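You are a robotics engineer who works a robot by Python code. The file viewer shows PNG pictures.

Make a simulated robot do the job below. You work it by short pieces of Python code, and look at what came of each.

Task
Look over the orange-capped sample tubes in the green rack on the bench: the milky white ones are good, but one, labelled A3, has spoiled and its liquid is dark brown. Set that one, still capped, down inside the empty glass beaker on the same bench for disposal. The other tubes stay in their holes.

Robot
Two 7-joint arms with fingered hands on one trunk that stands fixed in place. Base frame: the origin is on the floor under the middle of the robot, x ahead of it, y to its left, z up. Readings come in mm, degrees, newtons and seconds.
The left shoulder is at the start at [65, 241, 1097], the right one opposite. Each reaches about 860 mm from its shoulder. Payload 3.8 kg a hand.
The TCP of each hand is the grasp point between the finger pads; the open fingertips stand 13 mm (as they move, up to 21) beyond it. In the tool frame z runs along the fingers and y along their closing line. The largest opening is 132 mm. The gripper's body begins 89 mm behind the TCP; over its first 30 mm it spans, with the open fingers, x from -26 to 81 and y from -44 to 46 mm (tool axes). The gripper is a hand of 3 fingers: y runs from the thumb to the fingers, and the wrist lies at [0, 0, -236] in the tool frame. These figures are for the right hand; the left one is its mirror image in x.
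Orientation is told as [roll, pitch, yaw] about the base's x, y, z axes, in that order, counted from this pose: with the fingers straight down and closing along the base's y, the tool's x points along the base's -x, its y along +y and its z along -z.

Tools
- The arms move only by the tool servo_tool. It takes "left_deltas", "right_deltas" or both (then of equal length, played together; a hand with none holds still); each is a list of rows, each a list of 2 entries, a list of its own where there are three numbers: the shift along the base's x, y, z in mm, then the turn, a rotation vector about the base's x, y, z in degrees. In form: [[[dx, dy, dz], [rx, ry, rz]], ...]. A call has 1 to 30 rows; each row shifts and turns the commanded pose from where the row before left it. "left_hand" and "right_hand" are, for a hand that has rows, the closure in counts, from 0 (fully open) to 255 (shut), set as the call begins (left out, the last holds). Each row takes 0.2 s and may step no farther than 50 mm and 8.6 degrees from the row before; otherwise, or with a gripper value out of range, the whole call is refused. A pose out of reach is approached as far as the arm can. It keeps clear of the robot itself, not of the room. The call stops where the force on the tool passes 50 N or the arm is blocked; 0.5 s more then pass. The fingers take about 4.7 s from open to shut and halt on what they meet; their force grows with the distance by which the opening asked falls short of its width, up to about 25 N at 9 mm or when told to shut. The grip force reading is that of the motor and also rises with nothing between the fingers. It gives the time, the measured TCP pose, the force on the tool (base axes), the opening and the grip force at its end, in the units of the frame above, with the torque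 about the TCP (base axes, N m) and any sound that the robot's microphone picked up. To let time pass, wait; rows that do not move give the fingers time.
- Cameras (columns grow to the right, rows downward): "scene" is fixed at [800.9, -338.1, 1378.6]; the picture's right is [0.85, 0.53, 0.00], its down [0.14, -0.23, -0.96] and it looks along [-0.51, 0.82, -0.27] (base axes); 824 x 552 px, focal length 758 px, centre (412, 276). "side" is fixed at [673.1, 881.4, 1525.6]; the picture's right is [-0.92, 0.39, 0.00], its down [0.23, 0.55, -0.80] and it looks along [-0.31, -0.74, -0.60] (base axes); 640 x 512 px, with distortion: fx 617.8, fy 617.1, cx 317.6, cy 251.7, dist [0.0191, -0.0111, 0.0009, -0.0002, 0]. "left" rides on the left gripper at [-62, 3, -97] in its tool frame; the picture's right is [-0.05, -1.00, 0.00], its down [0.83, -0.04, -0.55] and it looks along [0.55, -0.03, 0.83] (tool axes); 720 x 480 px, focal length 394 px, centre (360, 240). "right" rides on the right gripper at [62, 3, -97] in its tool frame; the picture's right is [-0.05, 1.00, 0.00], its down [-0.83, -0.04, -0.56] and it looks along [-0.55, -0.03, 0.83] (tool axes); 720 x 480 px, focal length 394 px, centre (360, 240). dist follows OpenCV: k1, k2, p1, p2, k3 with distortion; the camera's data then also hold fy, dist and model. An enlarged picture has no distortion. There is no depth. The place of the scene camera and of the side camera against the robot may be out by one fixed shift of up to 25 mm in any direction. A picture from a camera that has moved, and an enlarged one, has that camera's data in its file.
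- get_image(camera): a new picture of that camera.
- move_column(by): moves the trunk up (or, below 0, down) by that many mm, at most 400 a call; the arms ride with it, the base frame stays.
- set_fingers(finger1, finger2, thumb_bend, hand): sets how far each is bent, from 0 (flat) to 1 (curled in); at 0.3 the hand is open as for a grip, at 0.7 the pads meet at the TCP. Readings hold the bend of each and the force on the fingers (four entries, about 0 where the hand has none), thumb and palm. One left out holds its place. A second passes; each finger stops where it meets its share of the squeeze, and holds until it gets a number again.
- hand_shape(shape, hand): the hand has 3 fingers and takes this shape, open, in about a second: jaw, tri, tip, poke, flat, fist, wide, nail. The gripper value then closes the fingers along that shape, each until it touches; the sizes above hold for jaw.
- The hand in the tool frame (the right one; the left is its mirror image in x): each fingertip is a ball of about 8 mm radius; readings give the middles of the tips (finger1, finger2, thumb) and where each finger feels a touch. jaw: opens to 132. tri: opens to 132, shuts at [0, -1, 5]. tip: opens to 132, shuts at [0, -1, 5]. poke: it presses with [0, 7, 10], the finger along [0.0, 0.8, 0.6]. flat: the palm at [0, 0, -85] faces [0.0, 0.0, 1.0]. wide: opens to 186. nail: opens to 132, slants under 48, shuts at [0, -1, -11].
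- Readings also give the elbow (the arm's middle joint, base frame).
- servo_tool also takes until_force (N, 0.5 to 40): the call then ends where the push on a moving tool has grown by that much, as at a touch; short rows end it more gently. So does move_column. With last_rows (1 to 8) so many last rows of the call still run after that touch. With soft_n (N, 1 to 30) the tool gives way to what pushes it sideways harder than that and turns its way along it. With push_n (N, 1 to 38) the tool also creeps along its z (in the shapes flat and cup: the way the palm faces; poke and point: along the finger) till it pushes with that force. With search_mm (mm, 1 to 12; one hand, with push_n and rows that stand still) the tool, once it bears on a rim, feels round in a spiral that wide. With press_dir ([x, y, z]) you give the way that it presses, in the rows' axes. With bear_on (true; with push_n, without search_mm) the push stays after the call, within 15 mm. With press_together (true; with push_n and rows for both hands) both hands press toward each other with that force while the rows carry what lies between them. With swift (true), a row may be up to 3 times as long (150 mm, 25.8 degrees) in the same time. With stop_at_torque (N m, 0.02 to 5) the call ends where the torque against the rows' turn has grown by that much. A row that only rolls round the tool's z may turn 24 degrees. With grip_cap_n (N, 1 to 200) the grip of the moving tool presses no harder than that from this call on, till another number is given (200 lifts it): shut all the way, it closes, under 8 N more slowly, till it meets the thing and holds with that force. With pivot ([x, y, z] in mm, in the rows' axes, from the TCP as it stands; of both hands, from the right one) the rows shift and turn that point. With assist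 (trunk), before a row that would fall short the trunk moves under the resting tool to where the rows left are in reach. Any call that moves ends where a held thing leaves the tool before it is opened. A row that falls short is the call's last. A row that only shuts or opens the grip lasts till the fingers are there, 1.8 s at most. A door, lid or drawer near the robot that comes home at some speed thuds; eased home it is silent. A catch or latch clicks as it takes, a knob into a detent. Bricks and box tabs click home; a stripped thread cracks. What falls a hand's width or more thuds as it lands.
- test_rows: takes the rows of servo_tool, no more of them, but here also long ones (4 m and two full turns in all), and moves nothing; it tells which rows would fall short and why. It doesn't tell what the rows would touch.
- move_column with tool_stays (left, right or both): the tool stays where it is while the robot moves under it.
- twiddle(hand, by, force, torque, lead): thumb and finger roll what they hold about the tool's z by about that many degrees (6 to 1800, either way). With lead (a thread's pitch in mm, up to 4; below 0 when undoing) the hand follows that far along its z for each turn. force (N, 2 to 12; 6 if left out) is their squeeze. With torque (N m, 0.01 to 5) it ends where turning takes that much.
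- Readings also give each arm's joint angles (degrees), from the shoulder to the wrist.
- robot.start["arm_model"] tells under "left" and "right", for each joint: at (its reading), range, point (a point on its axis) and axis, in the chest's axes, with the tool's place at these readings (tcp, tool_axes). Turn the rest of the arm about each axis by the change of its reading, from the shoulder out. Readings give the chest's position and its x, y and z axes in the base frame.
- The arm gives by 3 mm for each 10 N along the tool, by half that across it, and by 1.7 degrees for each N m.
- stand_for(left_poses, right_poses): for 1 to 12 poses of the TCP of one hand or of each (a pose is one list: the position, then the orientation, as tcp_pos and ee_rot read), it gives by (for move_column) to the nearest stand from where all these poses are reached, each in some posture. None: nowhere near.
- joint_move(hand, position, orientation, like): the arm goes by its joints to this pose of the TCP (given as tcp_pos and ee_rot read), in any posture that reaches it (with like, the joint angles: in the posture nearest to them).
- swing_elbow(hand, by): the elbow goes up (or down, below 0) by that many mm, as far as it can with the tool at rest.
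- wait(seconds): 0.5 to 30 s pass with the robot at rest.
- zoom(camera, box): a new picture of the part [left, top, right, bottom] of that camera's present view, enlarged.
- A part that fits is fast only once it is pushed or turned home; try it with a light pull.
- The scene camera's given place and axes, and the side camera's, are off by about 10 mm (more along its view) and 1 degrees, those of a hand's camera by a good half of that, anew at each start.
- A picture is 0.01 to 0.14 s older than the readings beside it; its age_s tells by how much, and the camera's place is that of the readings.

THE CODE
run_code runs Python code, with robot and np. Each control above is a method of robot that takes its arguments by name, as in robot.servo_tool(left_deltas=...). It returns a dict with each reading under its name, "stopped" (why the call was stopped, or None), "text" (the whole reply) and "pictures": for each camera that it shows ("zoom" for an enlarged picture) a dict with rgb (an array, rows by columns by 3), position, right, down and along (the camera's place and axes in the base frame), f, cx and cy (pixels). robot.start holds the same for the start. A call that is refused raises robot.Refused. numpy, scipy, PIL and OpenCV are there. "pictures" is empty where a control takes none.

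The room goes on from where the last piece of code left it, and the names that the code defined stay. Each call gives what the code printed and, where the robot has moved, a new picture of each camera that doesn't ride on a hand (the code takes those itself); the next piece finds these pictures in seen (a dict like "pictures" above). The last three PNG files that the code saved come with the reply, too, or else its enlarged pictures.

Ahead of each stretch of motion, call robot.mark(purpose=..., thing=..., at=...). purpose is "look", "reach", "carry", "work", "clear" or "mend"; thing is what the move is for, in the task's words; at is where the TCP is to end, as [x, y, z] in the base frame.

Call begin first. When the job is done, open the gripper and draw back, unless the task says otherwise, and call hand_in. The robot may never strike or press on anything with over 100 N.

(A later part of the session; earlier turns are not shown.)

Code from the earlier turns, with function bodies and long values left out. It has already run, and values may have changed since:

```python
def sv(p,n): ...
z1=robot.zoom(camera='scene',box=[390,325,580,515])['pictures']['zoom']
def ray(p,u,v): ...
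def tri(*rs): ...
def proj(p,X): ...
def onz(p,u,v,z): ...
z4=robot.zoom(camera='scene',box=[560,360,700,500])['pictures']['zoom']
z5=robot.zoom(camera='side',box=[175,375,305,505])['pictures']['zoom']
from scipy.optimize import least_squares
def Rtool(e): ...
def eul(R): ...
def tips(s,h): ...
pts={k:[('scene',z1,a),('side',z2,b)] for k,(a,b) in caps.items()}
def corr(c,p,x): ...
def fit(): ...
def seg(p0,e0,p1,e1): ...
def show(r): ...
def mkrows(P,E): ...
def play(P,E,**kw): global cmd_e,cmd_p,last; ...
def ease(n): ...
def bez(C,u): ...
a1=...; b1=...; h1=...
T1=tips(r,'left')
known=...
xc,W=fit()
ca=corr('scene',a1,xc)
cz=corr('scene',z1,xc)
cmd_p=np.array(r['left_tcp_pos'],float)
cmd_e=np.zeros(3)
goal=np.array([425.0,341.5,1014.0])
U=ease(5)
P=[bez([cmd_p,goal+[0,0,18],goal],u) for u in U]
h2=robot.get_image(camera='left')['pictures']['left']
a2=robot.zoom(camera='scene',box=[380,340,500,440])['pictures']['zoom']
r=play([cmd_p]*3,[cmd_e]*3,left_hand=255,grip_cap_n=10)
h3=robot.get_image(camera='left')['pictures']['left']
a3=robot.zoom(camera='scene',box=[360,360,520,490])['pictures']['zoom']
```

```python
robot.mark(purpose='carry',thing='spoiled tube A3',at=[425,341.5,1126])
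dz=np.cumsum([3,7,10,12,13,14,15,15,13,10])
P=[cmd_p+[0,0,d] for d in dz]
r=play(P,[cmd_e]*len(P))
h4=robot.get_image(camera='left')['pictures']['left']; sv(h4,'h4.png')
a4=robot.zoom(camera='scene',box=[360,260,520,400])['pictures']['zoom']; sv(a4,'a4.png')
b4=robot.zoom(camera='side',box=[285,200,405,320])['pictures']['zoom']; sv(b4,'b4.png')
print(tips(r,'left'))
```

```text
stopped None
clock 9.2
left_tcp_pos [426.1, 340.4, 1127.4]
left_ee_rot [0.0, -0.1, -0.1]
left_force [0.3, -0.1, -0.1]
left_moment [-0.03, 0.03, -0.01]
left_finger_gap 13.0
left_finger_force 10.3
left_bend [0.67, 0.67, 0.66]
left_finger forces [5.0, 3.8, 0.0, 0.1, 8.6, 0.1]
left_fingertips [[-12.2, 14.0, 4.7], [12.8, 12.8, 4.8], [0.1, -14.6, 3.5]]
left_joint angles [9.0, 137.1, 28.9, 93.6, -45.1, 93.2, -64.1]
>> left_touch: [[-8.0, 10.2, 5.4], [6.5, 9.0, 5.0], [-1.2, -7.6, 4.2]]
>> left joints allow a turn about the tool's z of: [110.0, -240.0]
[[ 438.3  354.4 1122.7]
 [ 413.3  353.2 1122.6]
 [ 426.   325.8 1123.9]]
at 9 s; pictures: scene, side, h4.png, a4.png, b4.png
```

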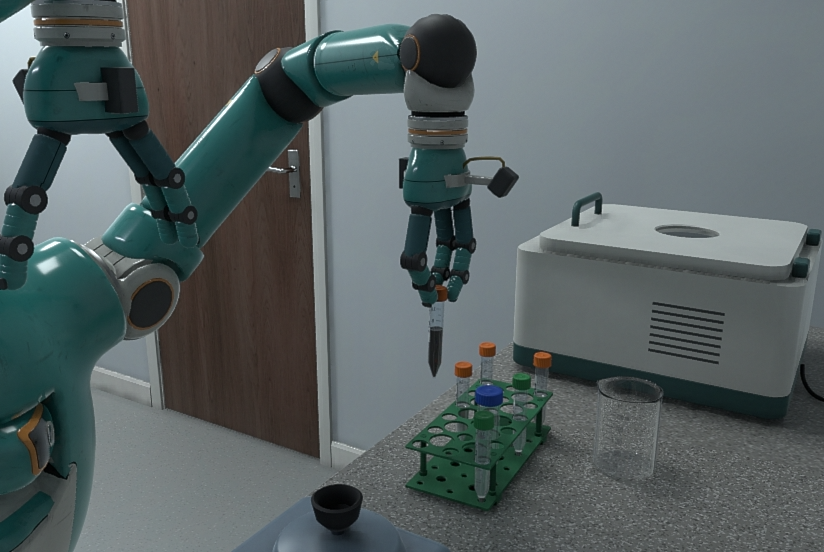

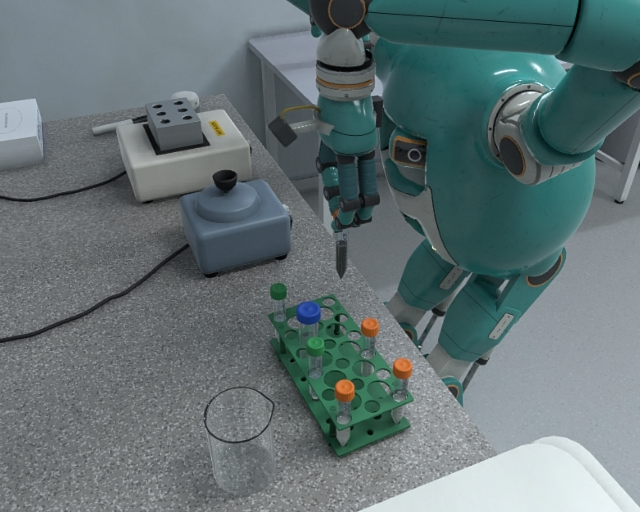

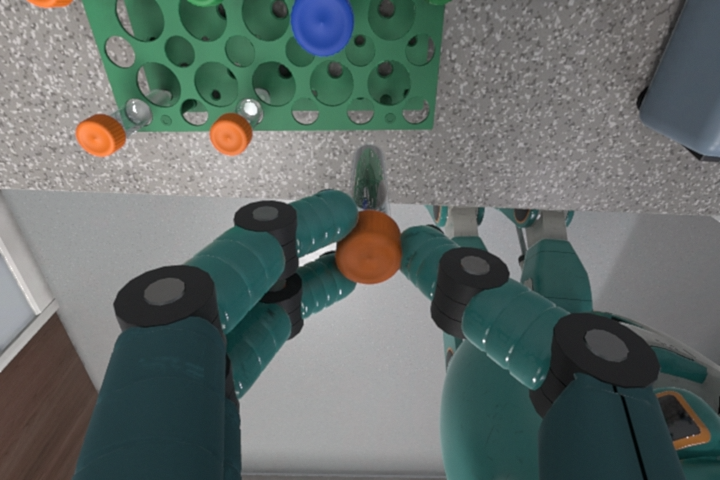

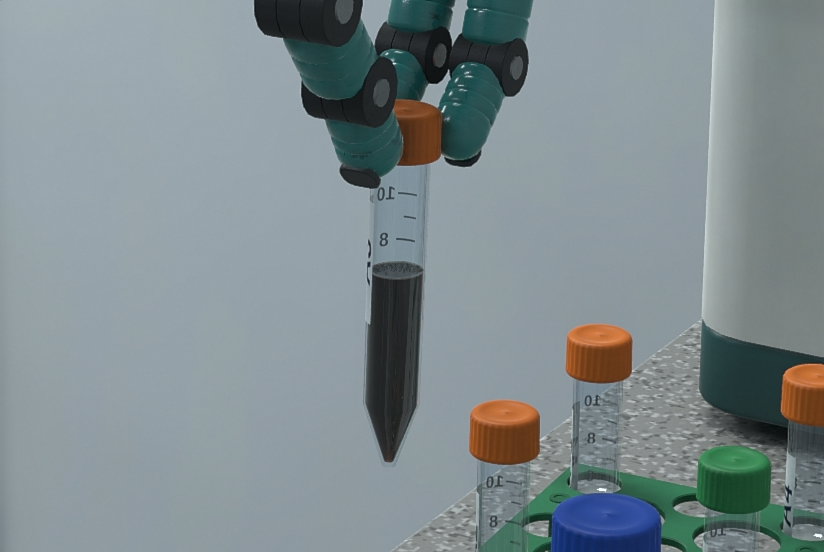

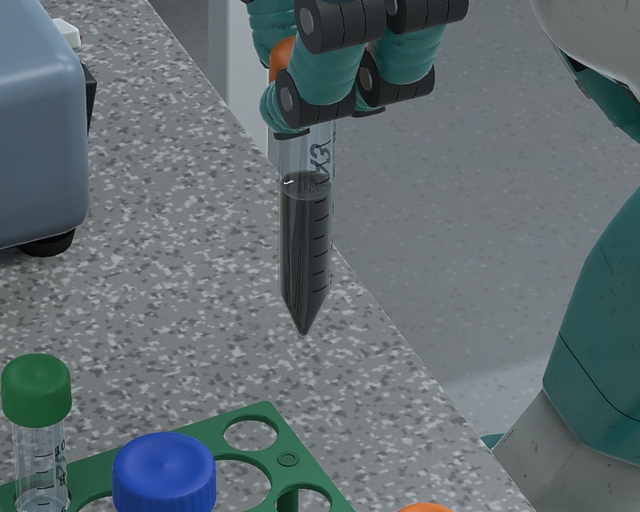

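```python
tp,e=tri(ray(corr('scene',a4,xc),389,464),ray(corr('side',b4,xc),303,336)); print(tp,e)
tip_t=Rtool(r['left_ee_rot']).T@(tp-r['left_tcp_pos']); print('tip in tool',tip_t)
c4,c5=corr('scene',z4,xc),corr('side',z5,xc)
rimobs=[(c4,uv) for uv in [(306,137),(350,157),(400,165),(440,167),(490,165),(527,156),(542,135),(530,108),(490,85),(440,71),(390,67)]]+[(c5,uv) for uv in [(181,170),(190,128),(220,88),(270,58),(330,50),(380,61),(440,178),(410,225),(360,256),(300,265),(240,255),(197,220)]]
def rr(x): return [np.linalg.norm(onz(p,*uv,x[2])[:2]-x[:2])-x[3] for p,uv in rimobs]
so=least_squares(rr,[601,474,1003,35]); print('rim',so.x,np.array(so.fun))
baseobs=[(c4,uv) for uv in [(270,412),(300,445),(360,467),(420,473),(470,465),(505,445)]]+[(c5,uv) for uv in [(225,410),(260,455),(320,474),(380,463),(430,430),(457,380)]]
def rb(x): return [np.linalg.norm(onz(p,*uv,x[2])[:2]-x[:2])-x[3] for p,uv in baseobs]+list((x[:2]-so.x[:2])*1)
sb=least_squares(rb,[601,474,906,35]); print('base',sb.x,np.array(sb.fun))
print('spout',onz(c5,453,113,so.x[2]),onz(c4,283,88,so.x[2]))
```

```text
[ 424.3  340.5 1028. ] [0.3, 0.3]
tip in tool [ 1.9  0.1 99.4]
rim [ 600.8  473.7 1003.6   35. ] [ 1.6  1.6 -0.7 -1.7 -0.8  0.5 -0.3 -0.1  0.1  0.4 -0.5 -0.1  0.   0.3
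  0.6 -0.3 -1.  -1.  -0.1  0.4 -0.   0.7  0.3]
base [600.4 473.2 910.1  34.3] [ 0.2  1.1  0.2 -0.5 -0.9 -0.1  0.2  0.6  0.3 -0.2 -0.3 -0.6 -0.4 -0.6]
spout [ 563.3  475.4 1003.6] [ 562.8  473.6 1003.6]
at 9 s; pictures: none, as the robot has not moved
```

```python
cmd_p=np.array([425.5,341.0,1126.7]); cmd_e=np.zeros(3)
from scipy.interpolate import PchipInterpolator
way=np.array([[*cmd_p,0],[455,364,1136,-2.5],[510,409,1137,-7.5],[560,453,1130,-12],[579,469,1116,-12],[587,472,1092,-12],[601,472,1022,-12]])
d=np.r_[0,np.cumsum(np.linalg.norm(np.diff(way[:,:3],axis=0),axis=1))]
Q=PchipInterpolator(d,way)(ease(20)*d[-1])
P=[q[:3] for q in Q]; E=[[0,q[3],0] for q in Q]
print(np.array([p+Rtool(e)@tip_t for p,e in zip(P,E)]))
t=robot.test_rows(left_deltas=mkrows(P,E))['text']; print(t)
if 'every row' in t:
    robot.mark(purpose='carry',thing='spoiled tube A3 into the glass beaker',at=[602,472,1008])
    r=play(P,E)
    h5=robot.get_image(camera='left')['pictures']['left']; sv(h5,'h5.png')
    a5=robot.zoom(camera='scene',box=[550,335,710,495])['pictures']['zoom']; sv(a5,'a5.png')
    b5=robot.zoom(camera='side',box=[165,355,315,505])['pictures']['zoom']; sv(b5,'b5.png')
```

```text
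[[ 425.5  342.4 1028. ]
 [ 430.9  346.1 1030.1]
 [ 439.6  351.9 1033.1]
 [ 451.1  359.8 1036. ]
 [ 465.1  369.4 1036.9]
 [ 481.3  380.7 1037.4]
 [ 499.2  393.3 1037.8]
 [ 518.1  407.  1038.2]
 [ 538.   421.6 1037.9]
 [ 558.4  436.8 1036.2]
 [ 576.6  451.3 1032.9]
 [ 592.6  465.5 1024.3]
 [ 602.   471.1 1008.3]
 [ 607.3  472.1  988.5]
 [ 611.6  472.1  971. ]
 [ 614.9  472.1  955.6]
 [ 617.2  472.1  942.7]
 [ 618.7  472.1  932.9]
 [ 619.5  472.1  926.6]
 [ 619.8  472.1  924.4]]
every row is in reach
left fingertips at the last pose, as now bent (base frame): [[613.0, 486.0, 1019.0], [590.0, 485.0, 1014.0], [602.0, 457.0, 1017.0]]
stopped None
clock 13.5
left_tcp_pos [600.4, 471.4, 1021.4]
left_ee_rot [0.1, -12.0, -0.1]
left_force [-0.2, 0.3, 0.4]
left_moment [0.01, -0.01, 0.0]
left_finger_gap 13.1
left_finger_force 10.2
left_bend [0.67, 0.67, 0.66]
left_finger forces [5.5, 3.4, 0.0, 0.0, 8.7, 0.1]
left_fingertips [[-11.8, 13.2, 5.3], [12.8, 12.8, 4.8], [0.1, -14.6, 3.5]]
left_joint angles [-35.0, 143.8, 40.6, 54.3, -45.2, 73.1, -93.9]
>> left_touch: [[-8.8, 8.8, 4.9], [6.9, 9.3, 4.8], [-0.8, -7.6, 4.0]]
>> left joints allow a turn about the tool's z of: [80.0, -270.0]
at 13 s; pictures: scene, side, h5.png, a5.png, b5.png
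```

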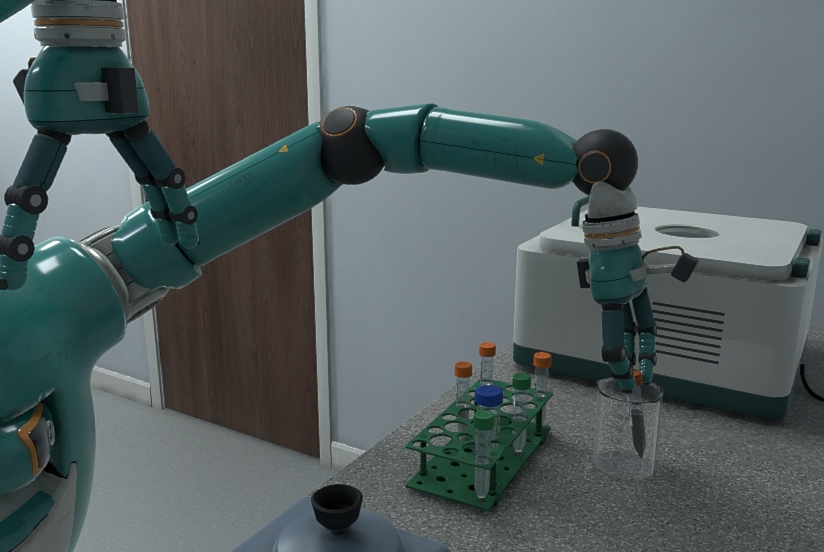

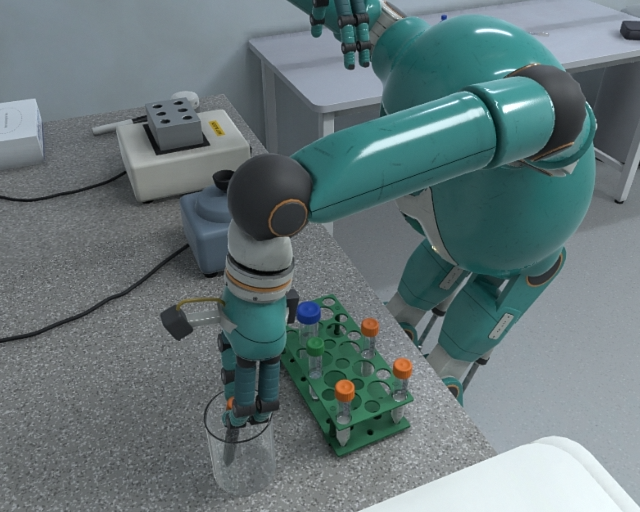

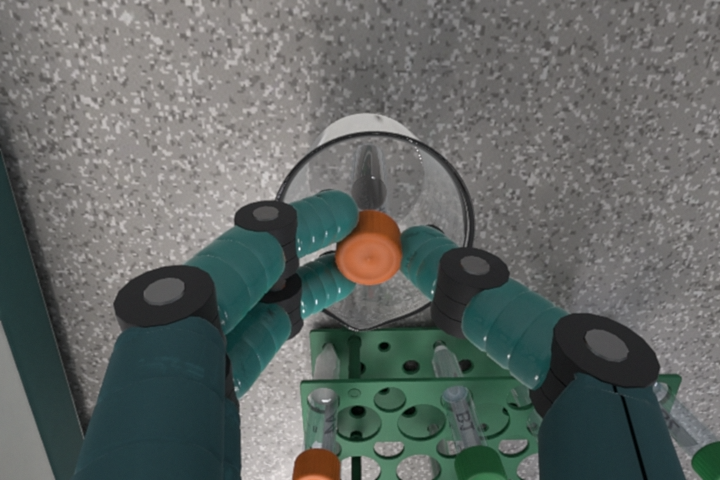

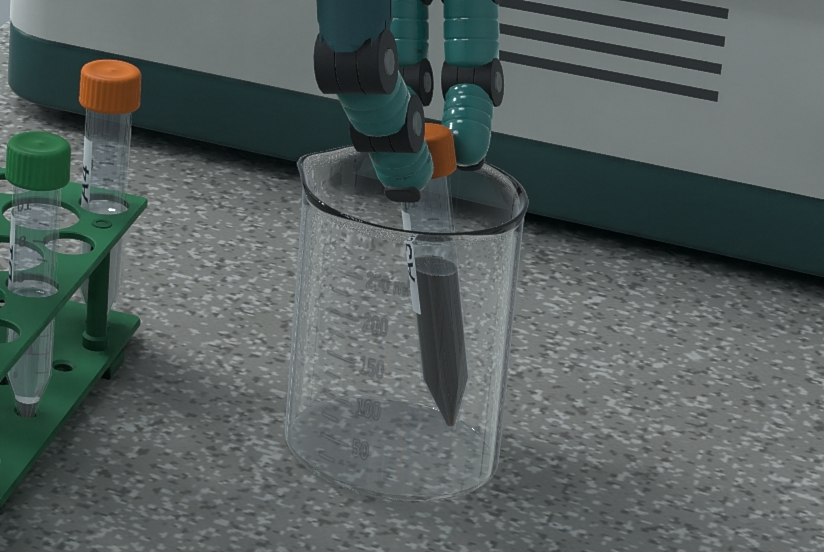

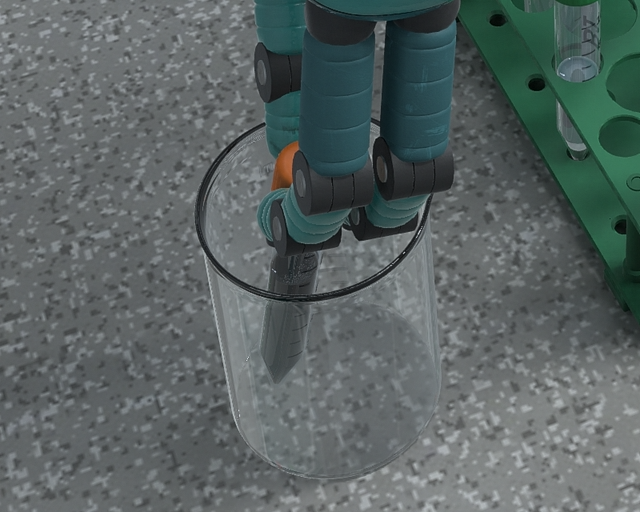

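```python
ch=corr('left',h5,xc)
Pp=np.array([onz(ch,*uv,1003.6)[:2] for uv in [(283,188),(310,153),(370,133),(420,146),(458,183),(470,230),(410,314)]])
f=least_squares(lambda x:np.r_[np.linalg.norm(Pp-x[:2],axis=1)-x[2]],[600,474,35]); print('rim by hand cam',f.x)
if np.linalg.norm(f.x[:2]-[600.8,473.7])<3:
    cmd_p=np.array(r['left_tcp_pos'],float)
    dxy=np.r_[f.x[:2]+[1.5,-1.5]-cmd_p[:2],0]; print(dxy)
    dz=np.cumsum([2.5,2.5,2.5,2,1.5,1,1,1,1,1,1,1])
    P=[cmd_p+dxy*min(1,(i+1)/3)-[0,0,d] for i,d in enumerate(dz)]
    r=play(P,[cmd_e]*len(P),until_force=2.0)
    h6=robot.get_image(camera='left')['pictures']['left']; sv(h6,'h6.png')
    a6=robot.zoom(camera='scene',box=[550,335,710,495])['pictures']['zoom']; sv(a6,'a6.png')
    b6=robot.zoom(camera='side',box=[165,355,315,505])['pictures']['zoom']; sv(b6,'b6.png')
```

```text
rim by hand cam [601.1 474.1  34. ]
[2.2 1.2 0. ]
stopped stopped in row 7 (left hand): the force on the tool changed by as much as was asked; the commanded pose now lies on the row's line, as far along as the tool got
clock 15.4
left_tcp_pos [603.2, 473.9, 1011.0]
left_ee_rot [0.1, -12.0, -0.1]
left_force [0.0, 0.4, 1.8]
left_moment [-0.02, -0.03, 0.01]
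left_finger_gap 13.1
left_finger_force 10.5
left_bend [0.67, 0.67, 0.66]
left_finger forces [6.0, 3.6, 0.0, 0.0, 9.3, 0.1]
left_fingertips [[-11.8, 13.2, 5.3], [12.8, 12.8, 4.8], [-0.1, -14.9, 3.8]]
left_joint angles [-36.5, 144.1, 40.7, 54.1, -44.7, 71.8, -94.3]
>> left_touch: [[-8.2, 9.1, 5.2], [6.9, 8.9, 6.0], [-0.9, -7.3, 3.7]]
>> left joints allow a turn about the tool's z of: [80.0, -270.0]
>> stopped in row 7 (left hand): the force on the tool changed by as much as was asked; the commanded pose now lies on the row's line, as far along as the tool got
at 15 s; pictures: scene, side, h6.png, a6.png, b6.png
```

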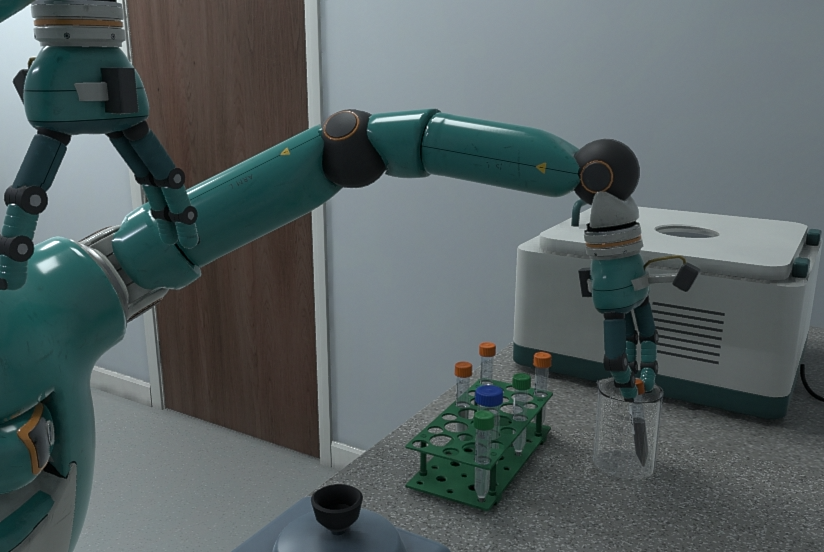

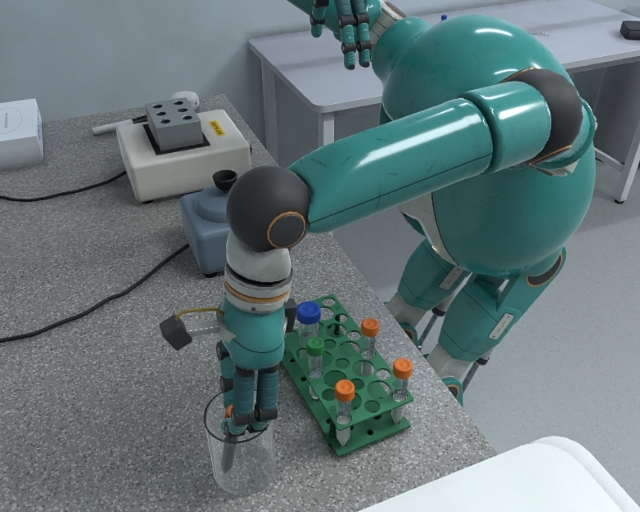

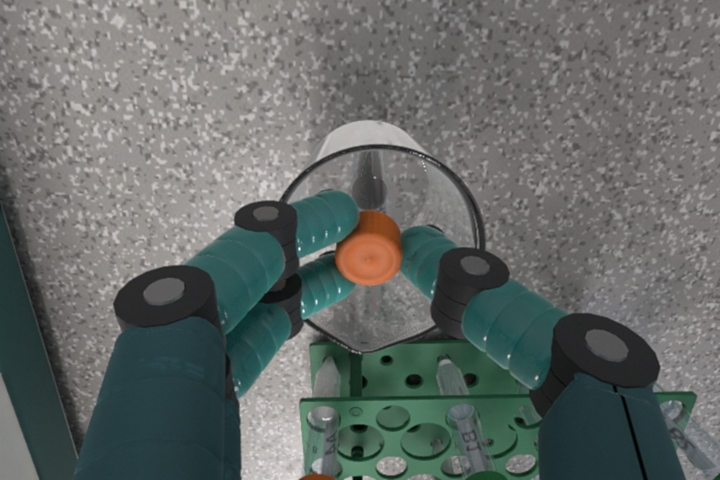

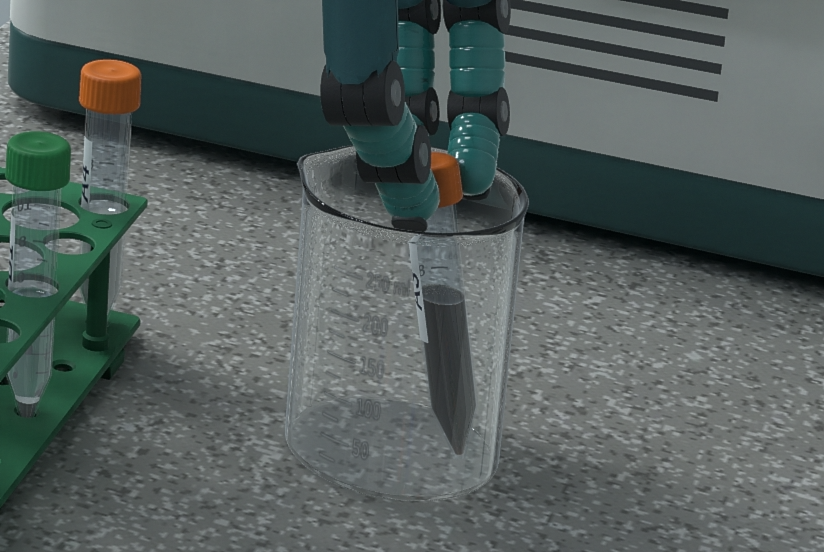

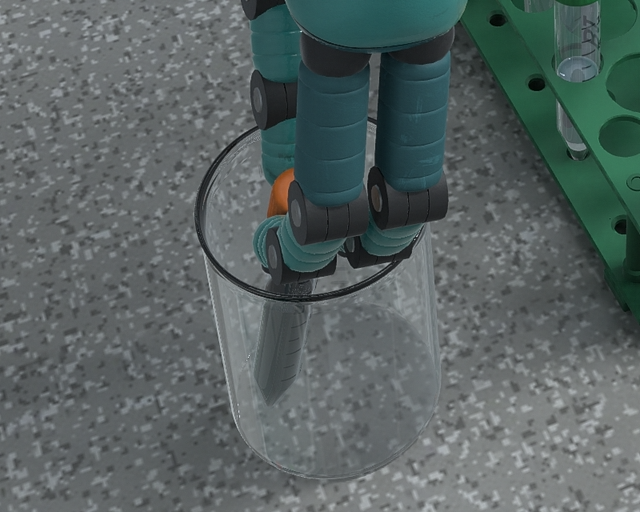

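```python
robot.mark(purpose='clear',thing='spoiled tube A3',at=[520,440,1150])
r=play([cmd_p]*3,[cmd_e]*3,left_hand=214)
h7=robot.get_image(camera='left')['pictures']['left']; sv(h7,'h7.png')
a7=robot.zoom(camera='scene',box=[550,335,710,495])['pictures']['zoom']; sv(a7,'a7.png')
```

```text
stopped None
clock 16.7
left_tcp_pos [603.4, 473.7, 1010.8]
left_ee_rot [0.2, -12.0, -0.1]
left_force [0.5, -0.8, 0.1]
left_moment [-0.01, -0.03, 0.0]
left_finger_gap 20.3
left_finger_force 0.1
left_bend [0.64, 0.64, 0.64]
left_finger forces [0.0, 0.4, 0.0, 0.0, 0.0, 0.1]
left_fingertips [[-12.9, 17.6, 5.4], [12.6, 17.9, 5.3], [0.3, -19.1, 3.9]]
left_joint angles [-36.5, 144.1, 40.7, 54.1, -44.7, 71.8, -94.3]
>> left_touch: [-, [14.3, 31.1, 3.0], -]
>> left joints allow a turn about the tool's z of: [80.0, -270.0]
at 17 s; pictures: scene, side, h7.png, a7.png
```

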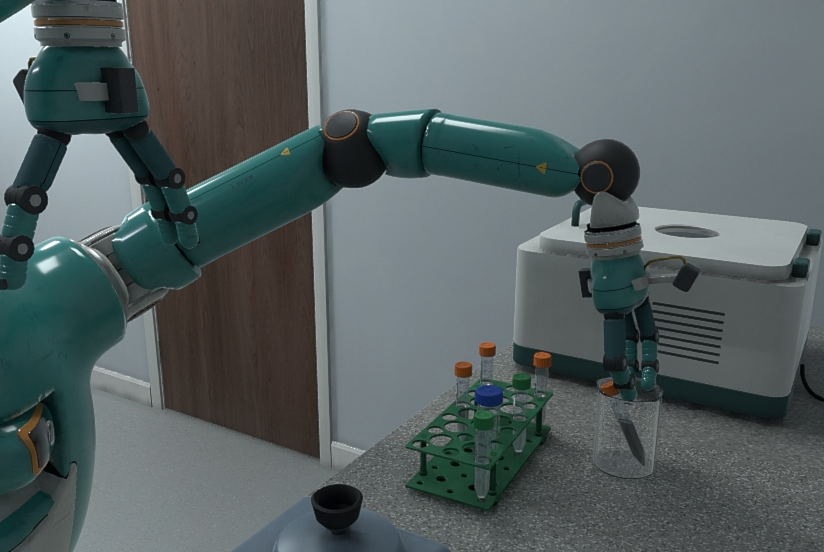

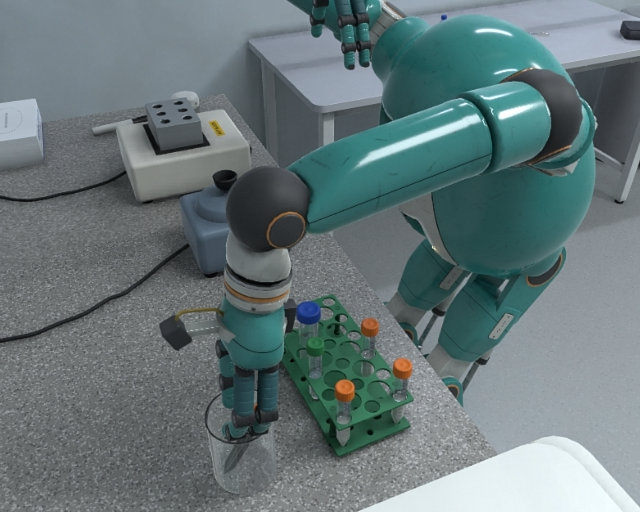

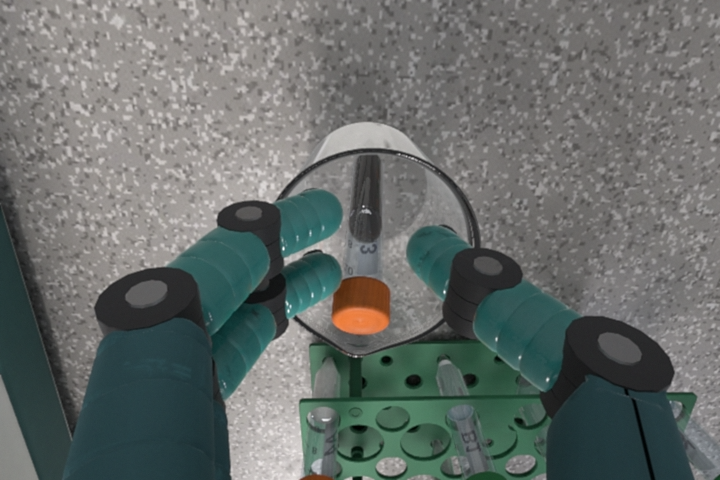

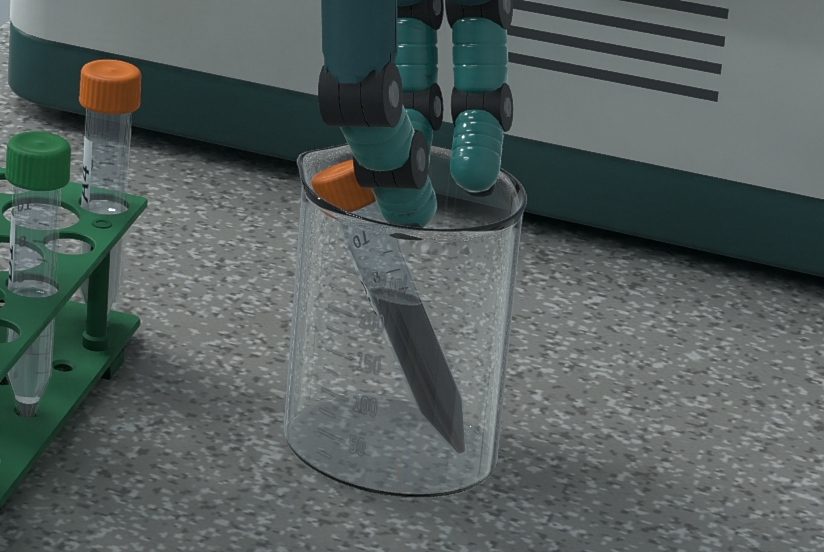

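```python
p0=cmd_p.copy()
P=[p0+d for d in ([0,-0.6,1],[0,-1.4,3],[-0.5,-2,7],[-2,-2,15],[-4,-2,28])]
end=np.array([500,420,1160.])
P2=[bez([P[-1],P[-1]+[-12,-2,70],end],u) for u in ease(16)]
t=robot.test_rows(left_deltas=mkrows(P+P2,[cmd_e]*21))['text']; print(t)
robot.mark(purpose='clear',thing='spoiled tube A3 and beaker',at=end.tolist())
r=play(P,[cmd_e]*5)
if 'every row' in t and not r['stopped'] and max(r['left_finger forces'])<0.3:
    r=play(P2,[cmd_e]*16,left_hand=0)
a8=robot.zoom(camera='scene',box=[550,335,710,495])['pictures']['zoom']; sv(a8,'a8.png')
a9=robot.zoom(camera='scene',box=[390,325,580,515])['pictures']['zoom']; sv(a9,'a9.png')
b8=robot.zoom(camera='side',box=[170,270,440,505])['pictures']['zoom']; sv(b8,'b8.png')
```

```text
every row is in reach
left fingertips at the last pose, as now bent (base frame): [[512.0, 438.0, 1158.0], [489.0, 438.0, 1153.0], [501.0, 401.0, 1157.0]]
stopped None
clock 18.2
left_tcp_pos [598.0, 471.8, 1038.0]
left_ee_rot [0.1, -12.1, -0.1]
left_force [0.2, -0.3, -0.2]
left_moment [0.02, 0.01, -0.01]
left_finger_gap 21.7
left_finger_force 0.1
left_bend [0.64, 0.63, 0.63]
left_finger forces [0.1, 0.0, 0.0, 0.1, 0.0, 0.1]
left_fingertips [[-12.9, 17.6, 5.4], [12.2, 19.4, 5.3], [0.1, -20.6, 3.8]]
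left_joint angles [-33.3, 144.1, 40.3, 53.0, -45.0, 75.4, -94.3]
>> left joints allow a turn about the tool's z of: [80.0, -270.0]
stopped None
clock 21.8
left_tcp_pos [499.4, 419.0, 1159.8]
left_ee_rot [0.1, -12.1, -0.1]
left_force [-0.1, 0.5, 0.3]
left_moment [0.01, 0.01, 0.03]
left_finger_gap 130.4
left_finger_force 0.0
left_bend [0.3, 0.3, 0.31]
left_finger forces [0.0, 0.0, 0.0, 0.0, 0.0, 0.0]
left_fingertips [[-11.5, 74.2, 5.4], [12.2, 73.8, 5.6], [0.2, -74.9, 4.2]]
left_joint angles [-0.2, 134.3, 36.1, 75.7, -54.5, 91.1, -77.3]
>> left joints allow a turn about the tool's z of: [100.0, -260.0]
at 22 s; pictures: scene, side, a8.png, a9.png, b8.png
```

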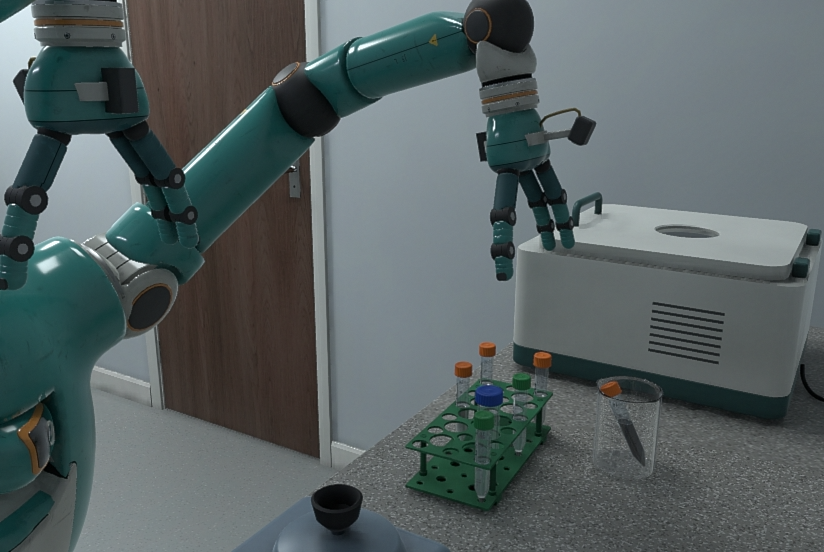

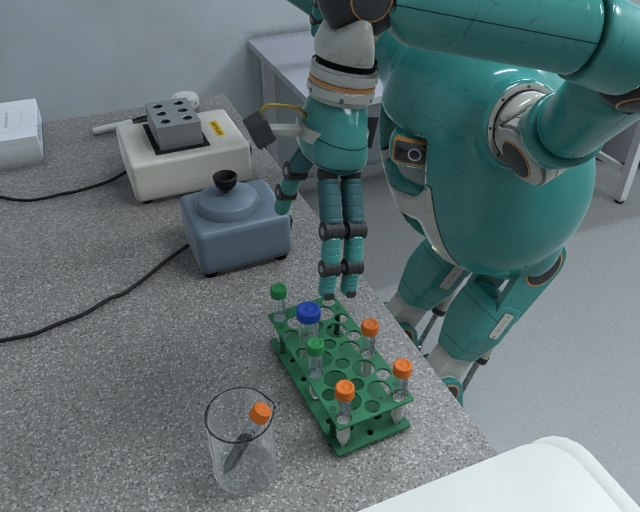

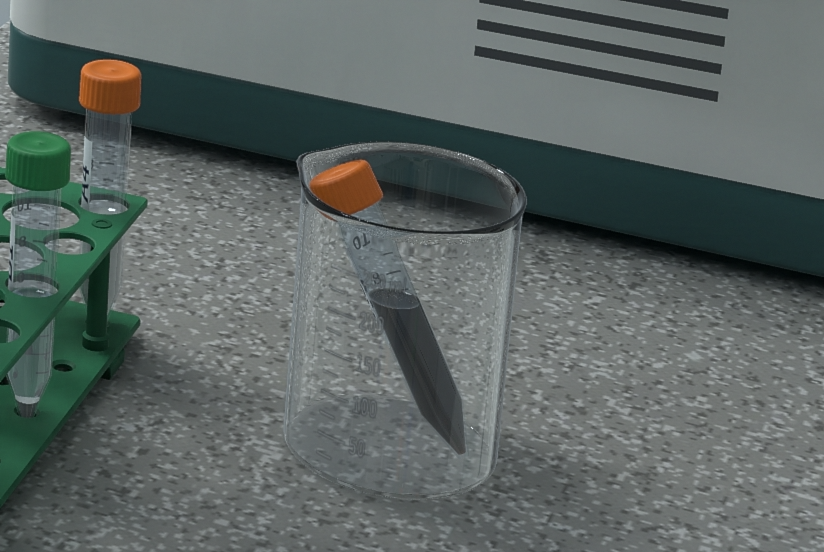

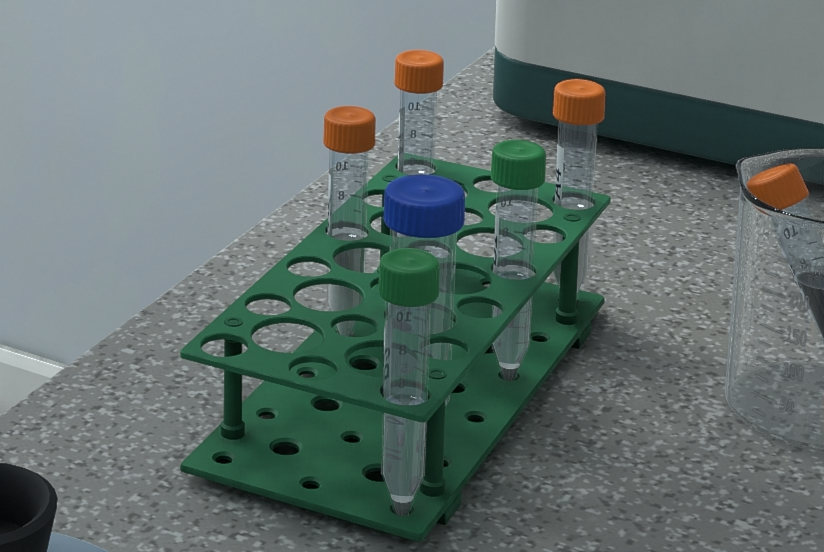

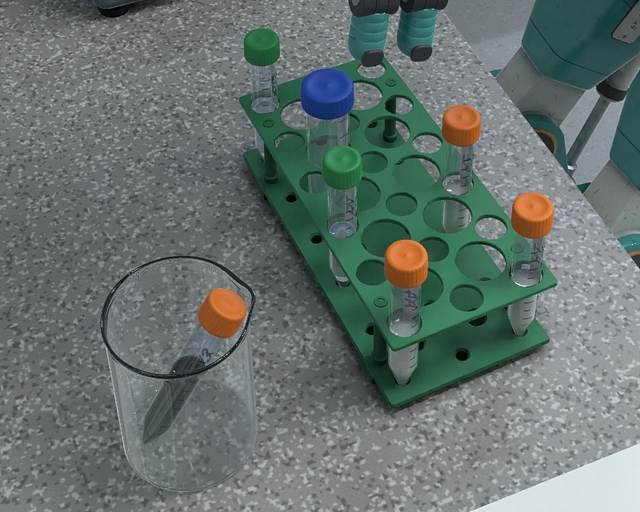

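Request:
hand_in()

```text
Handed in.
```

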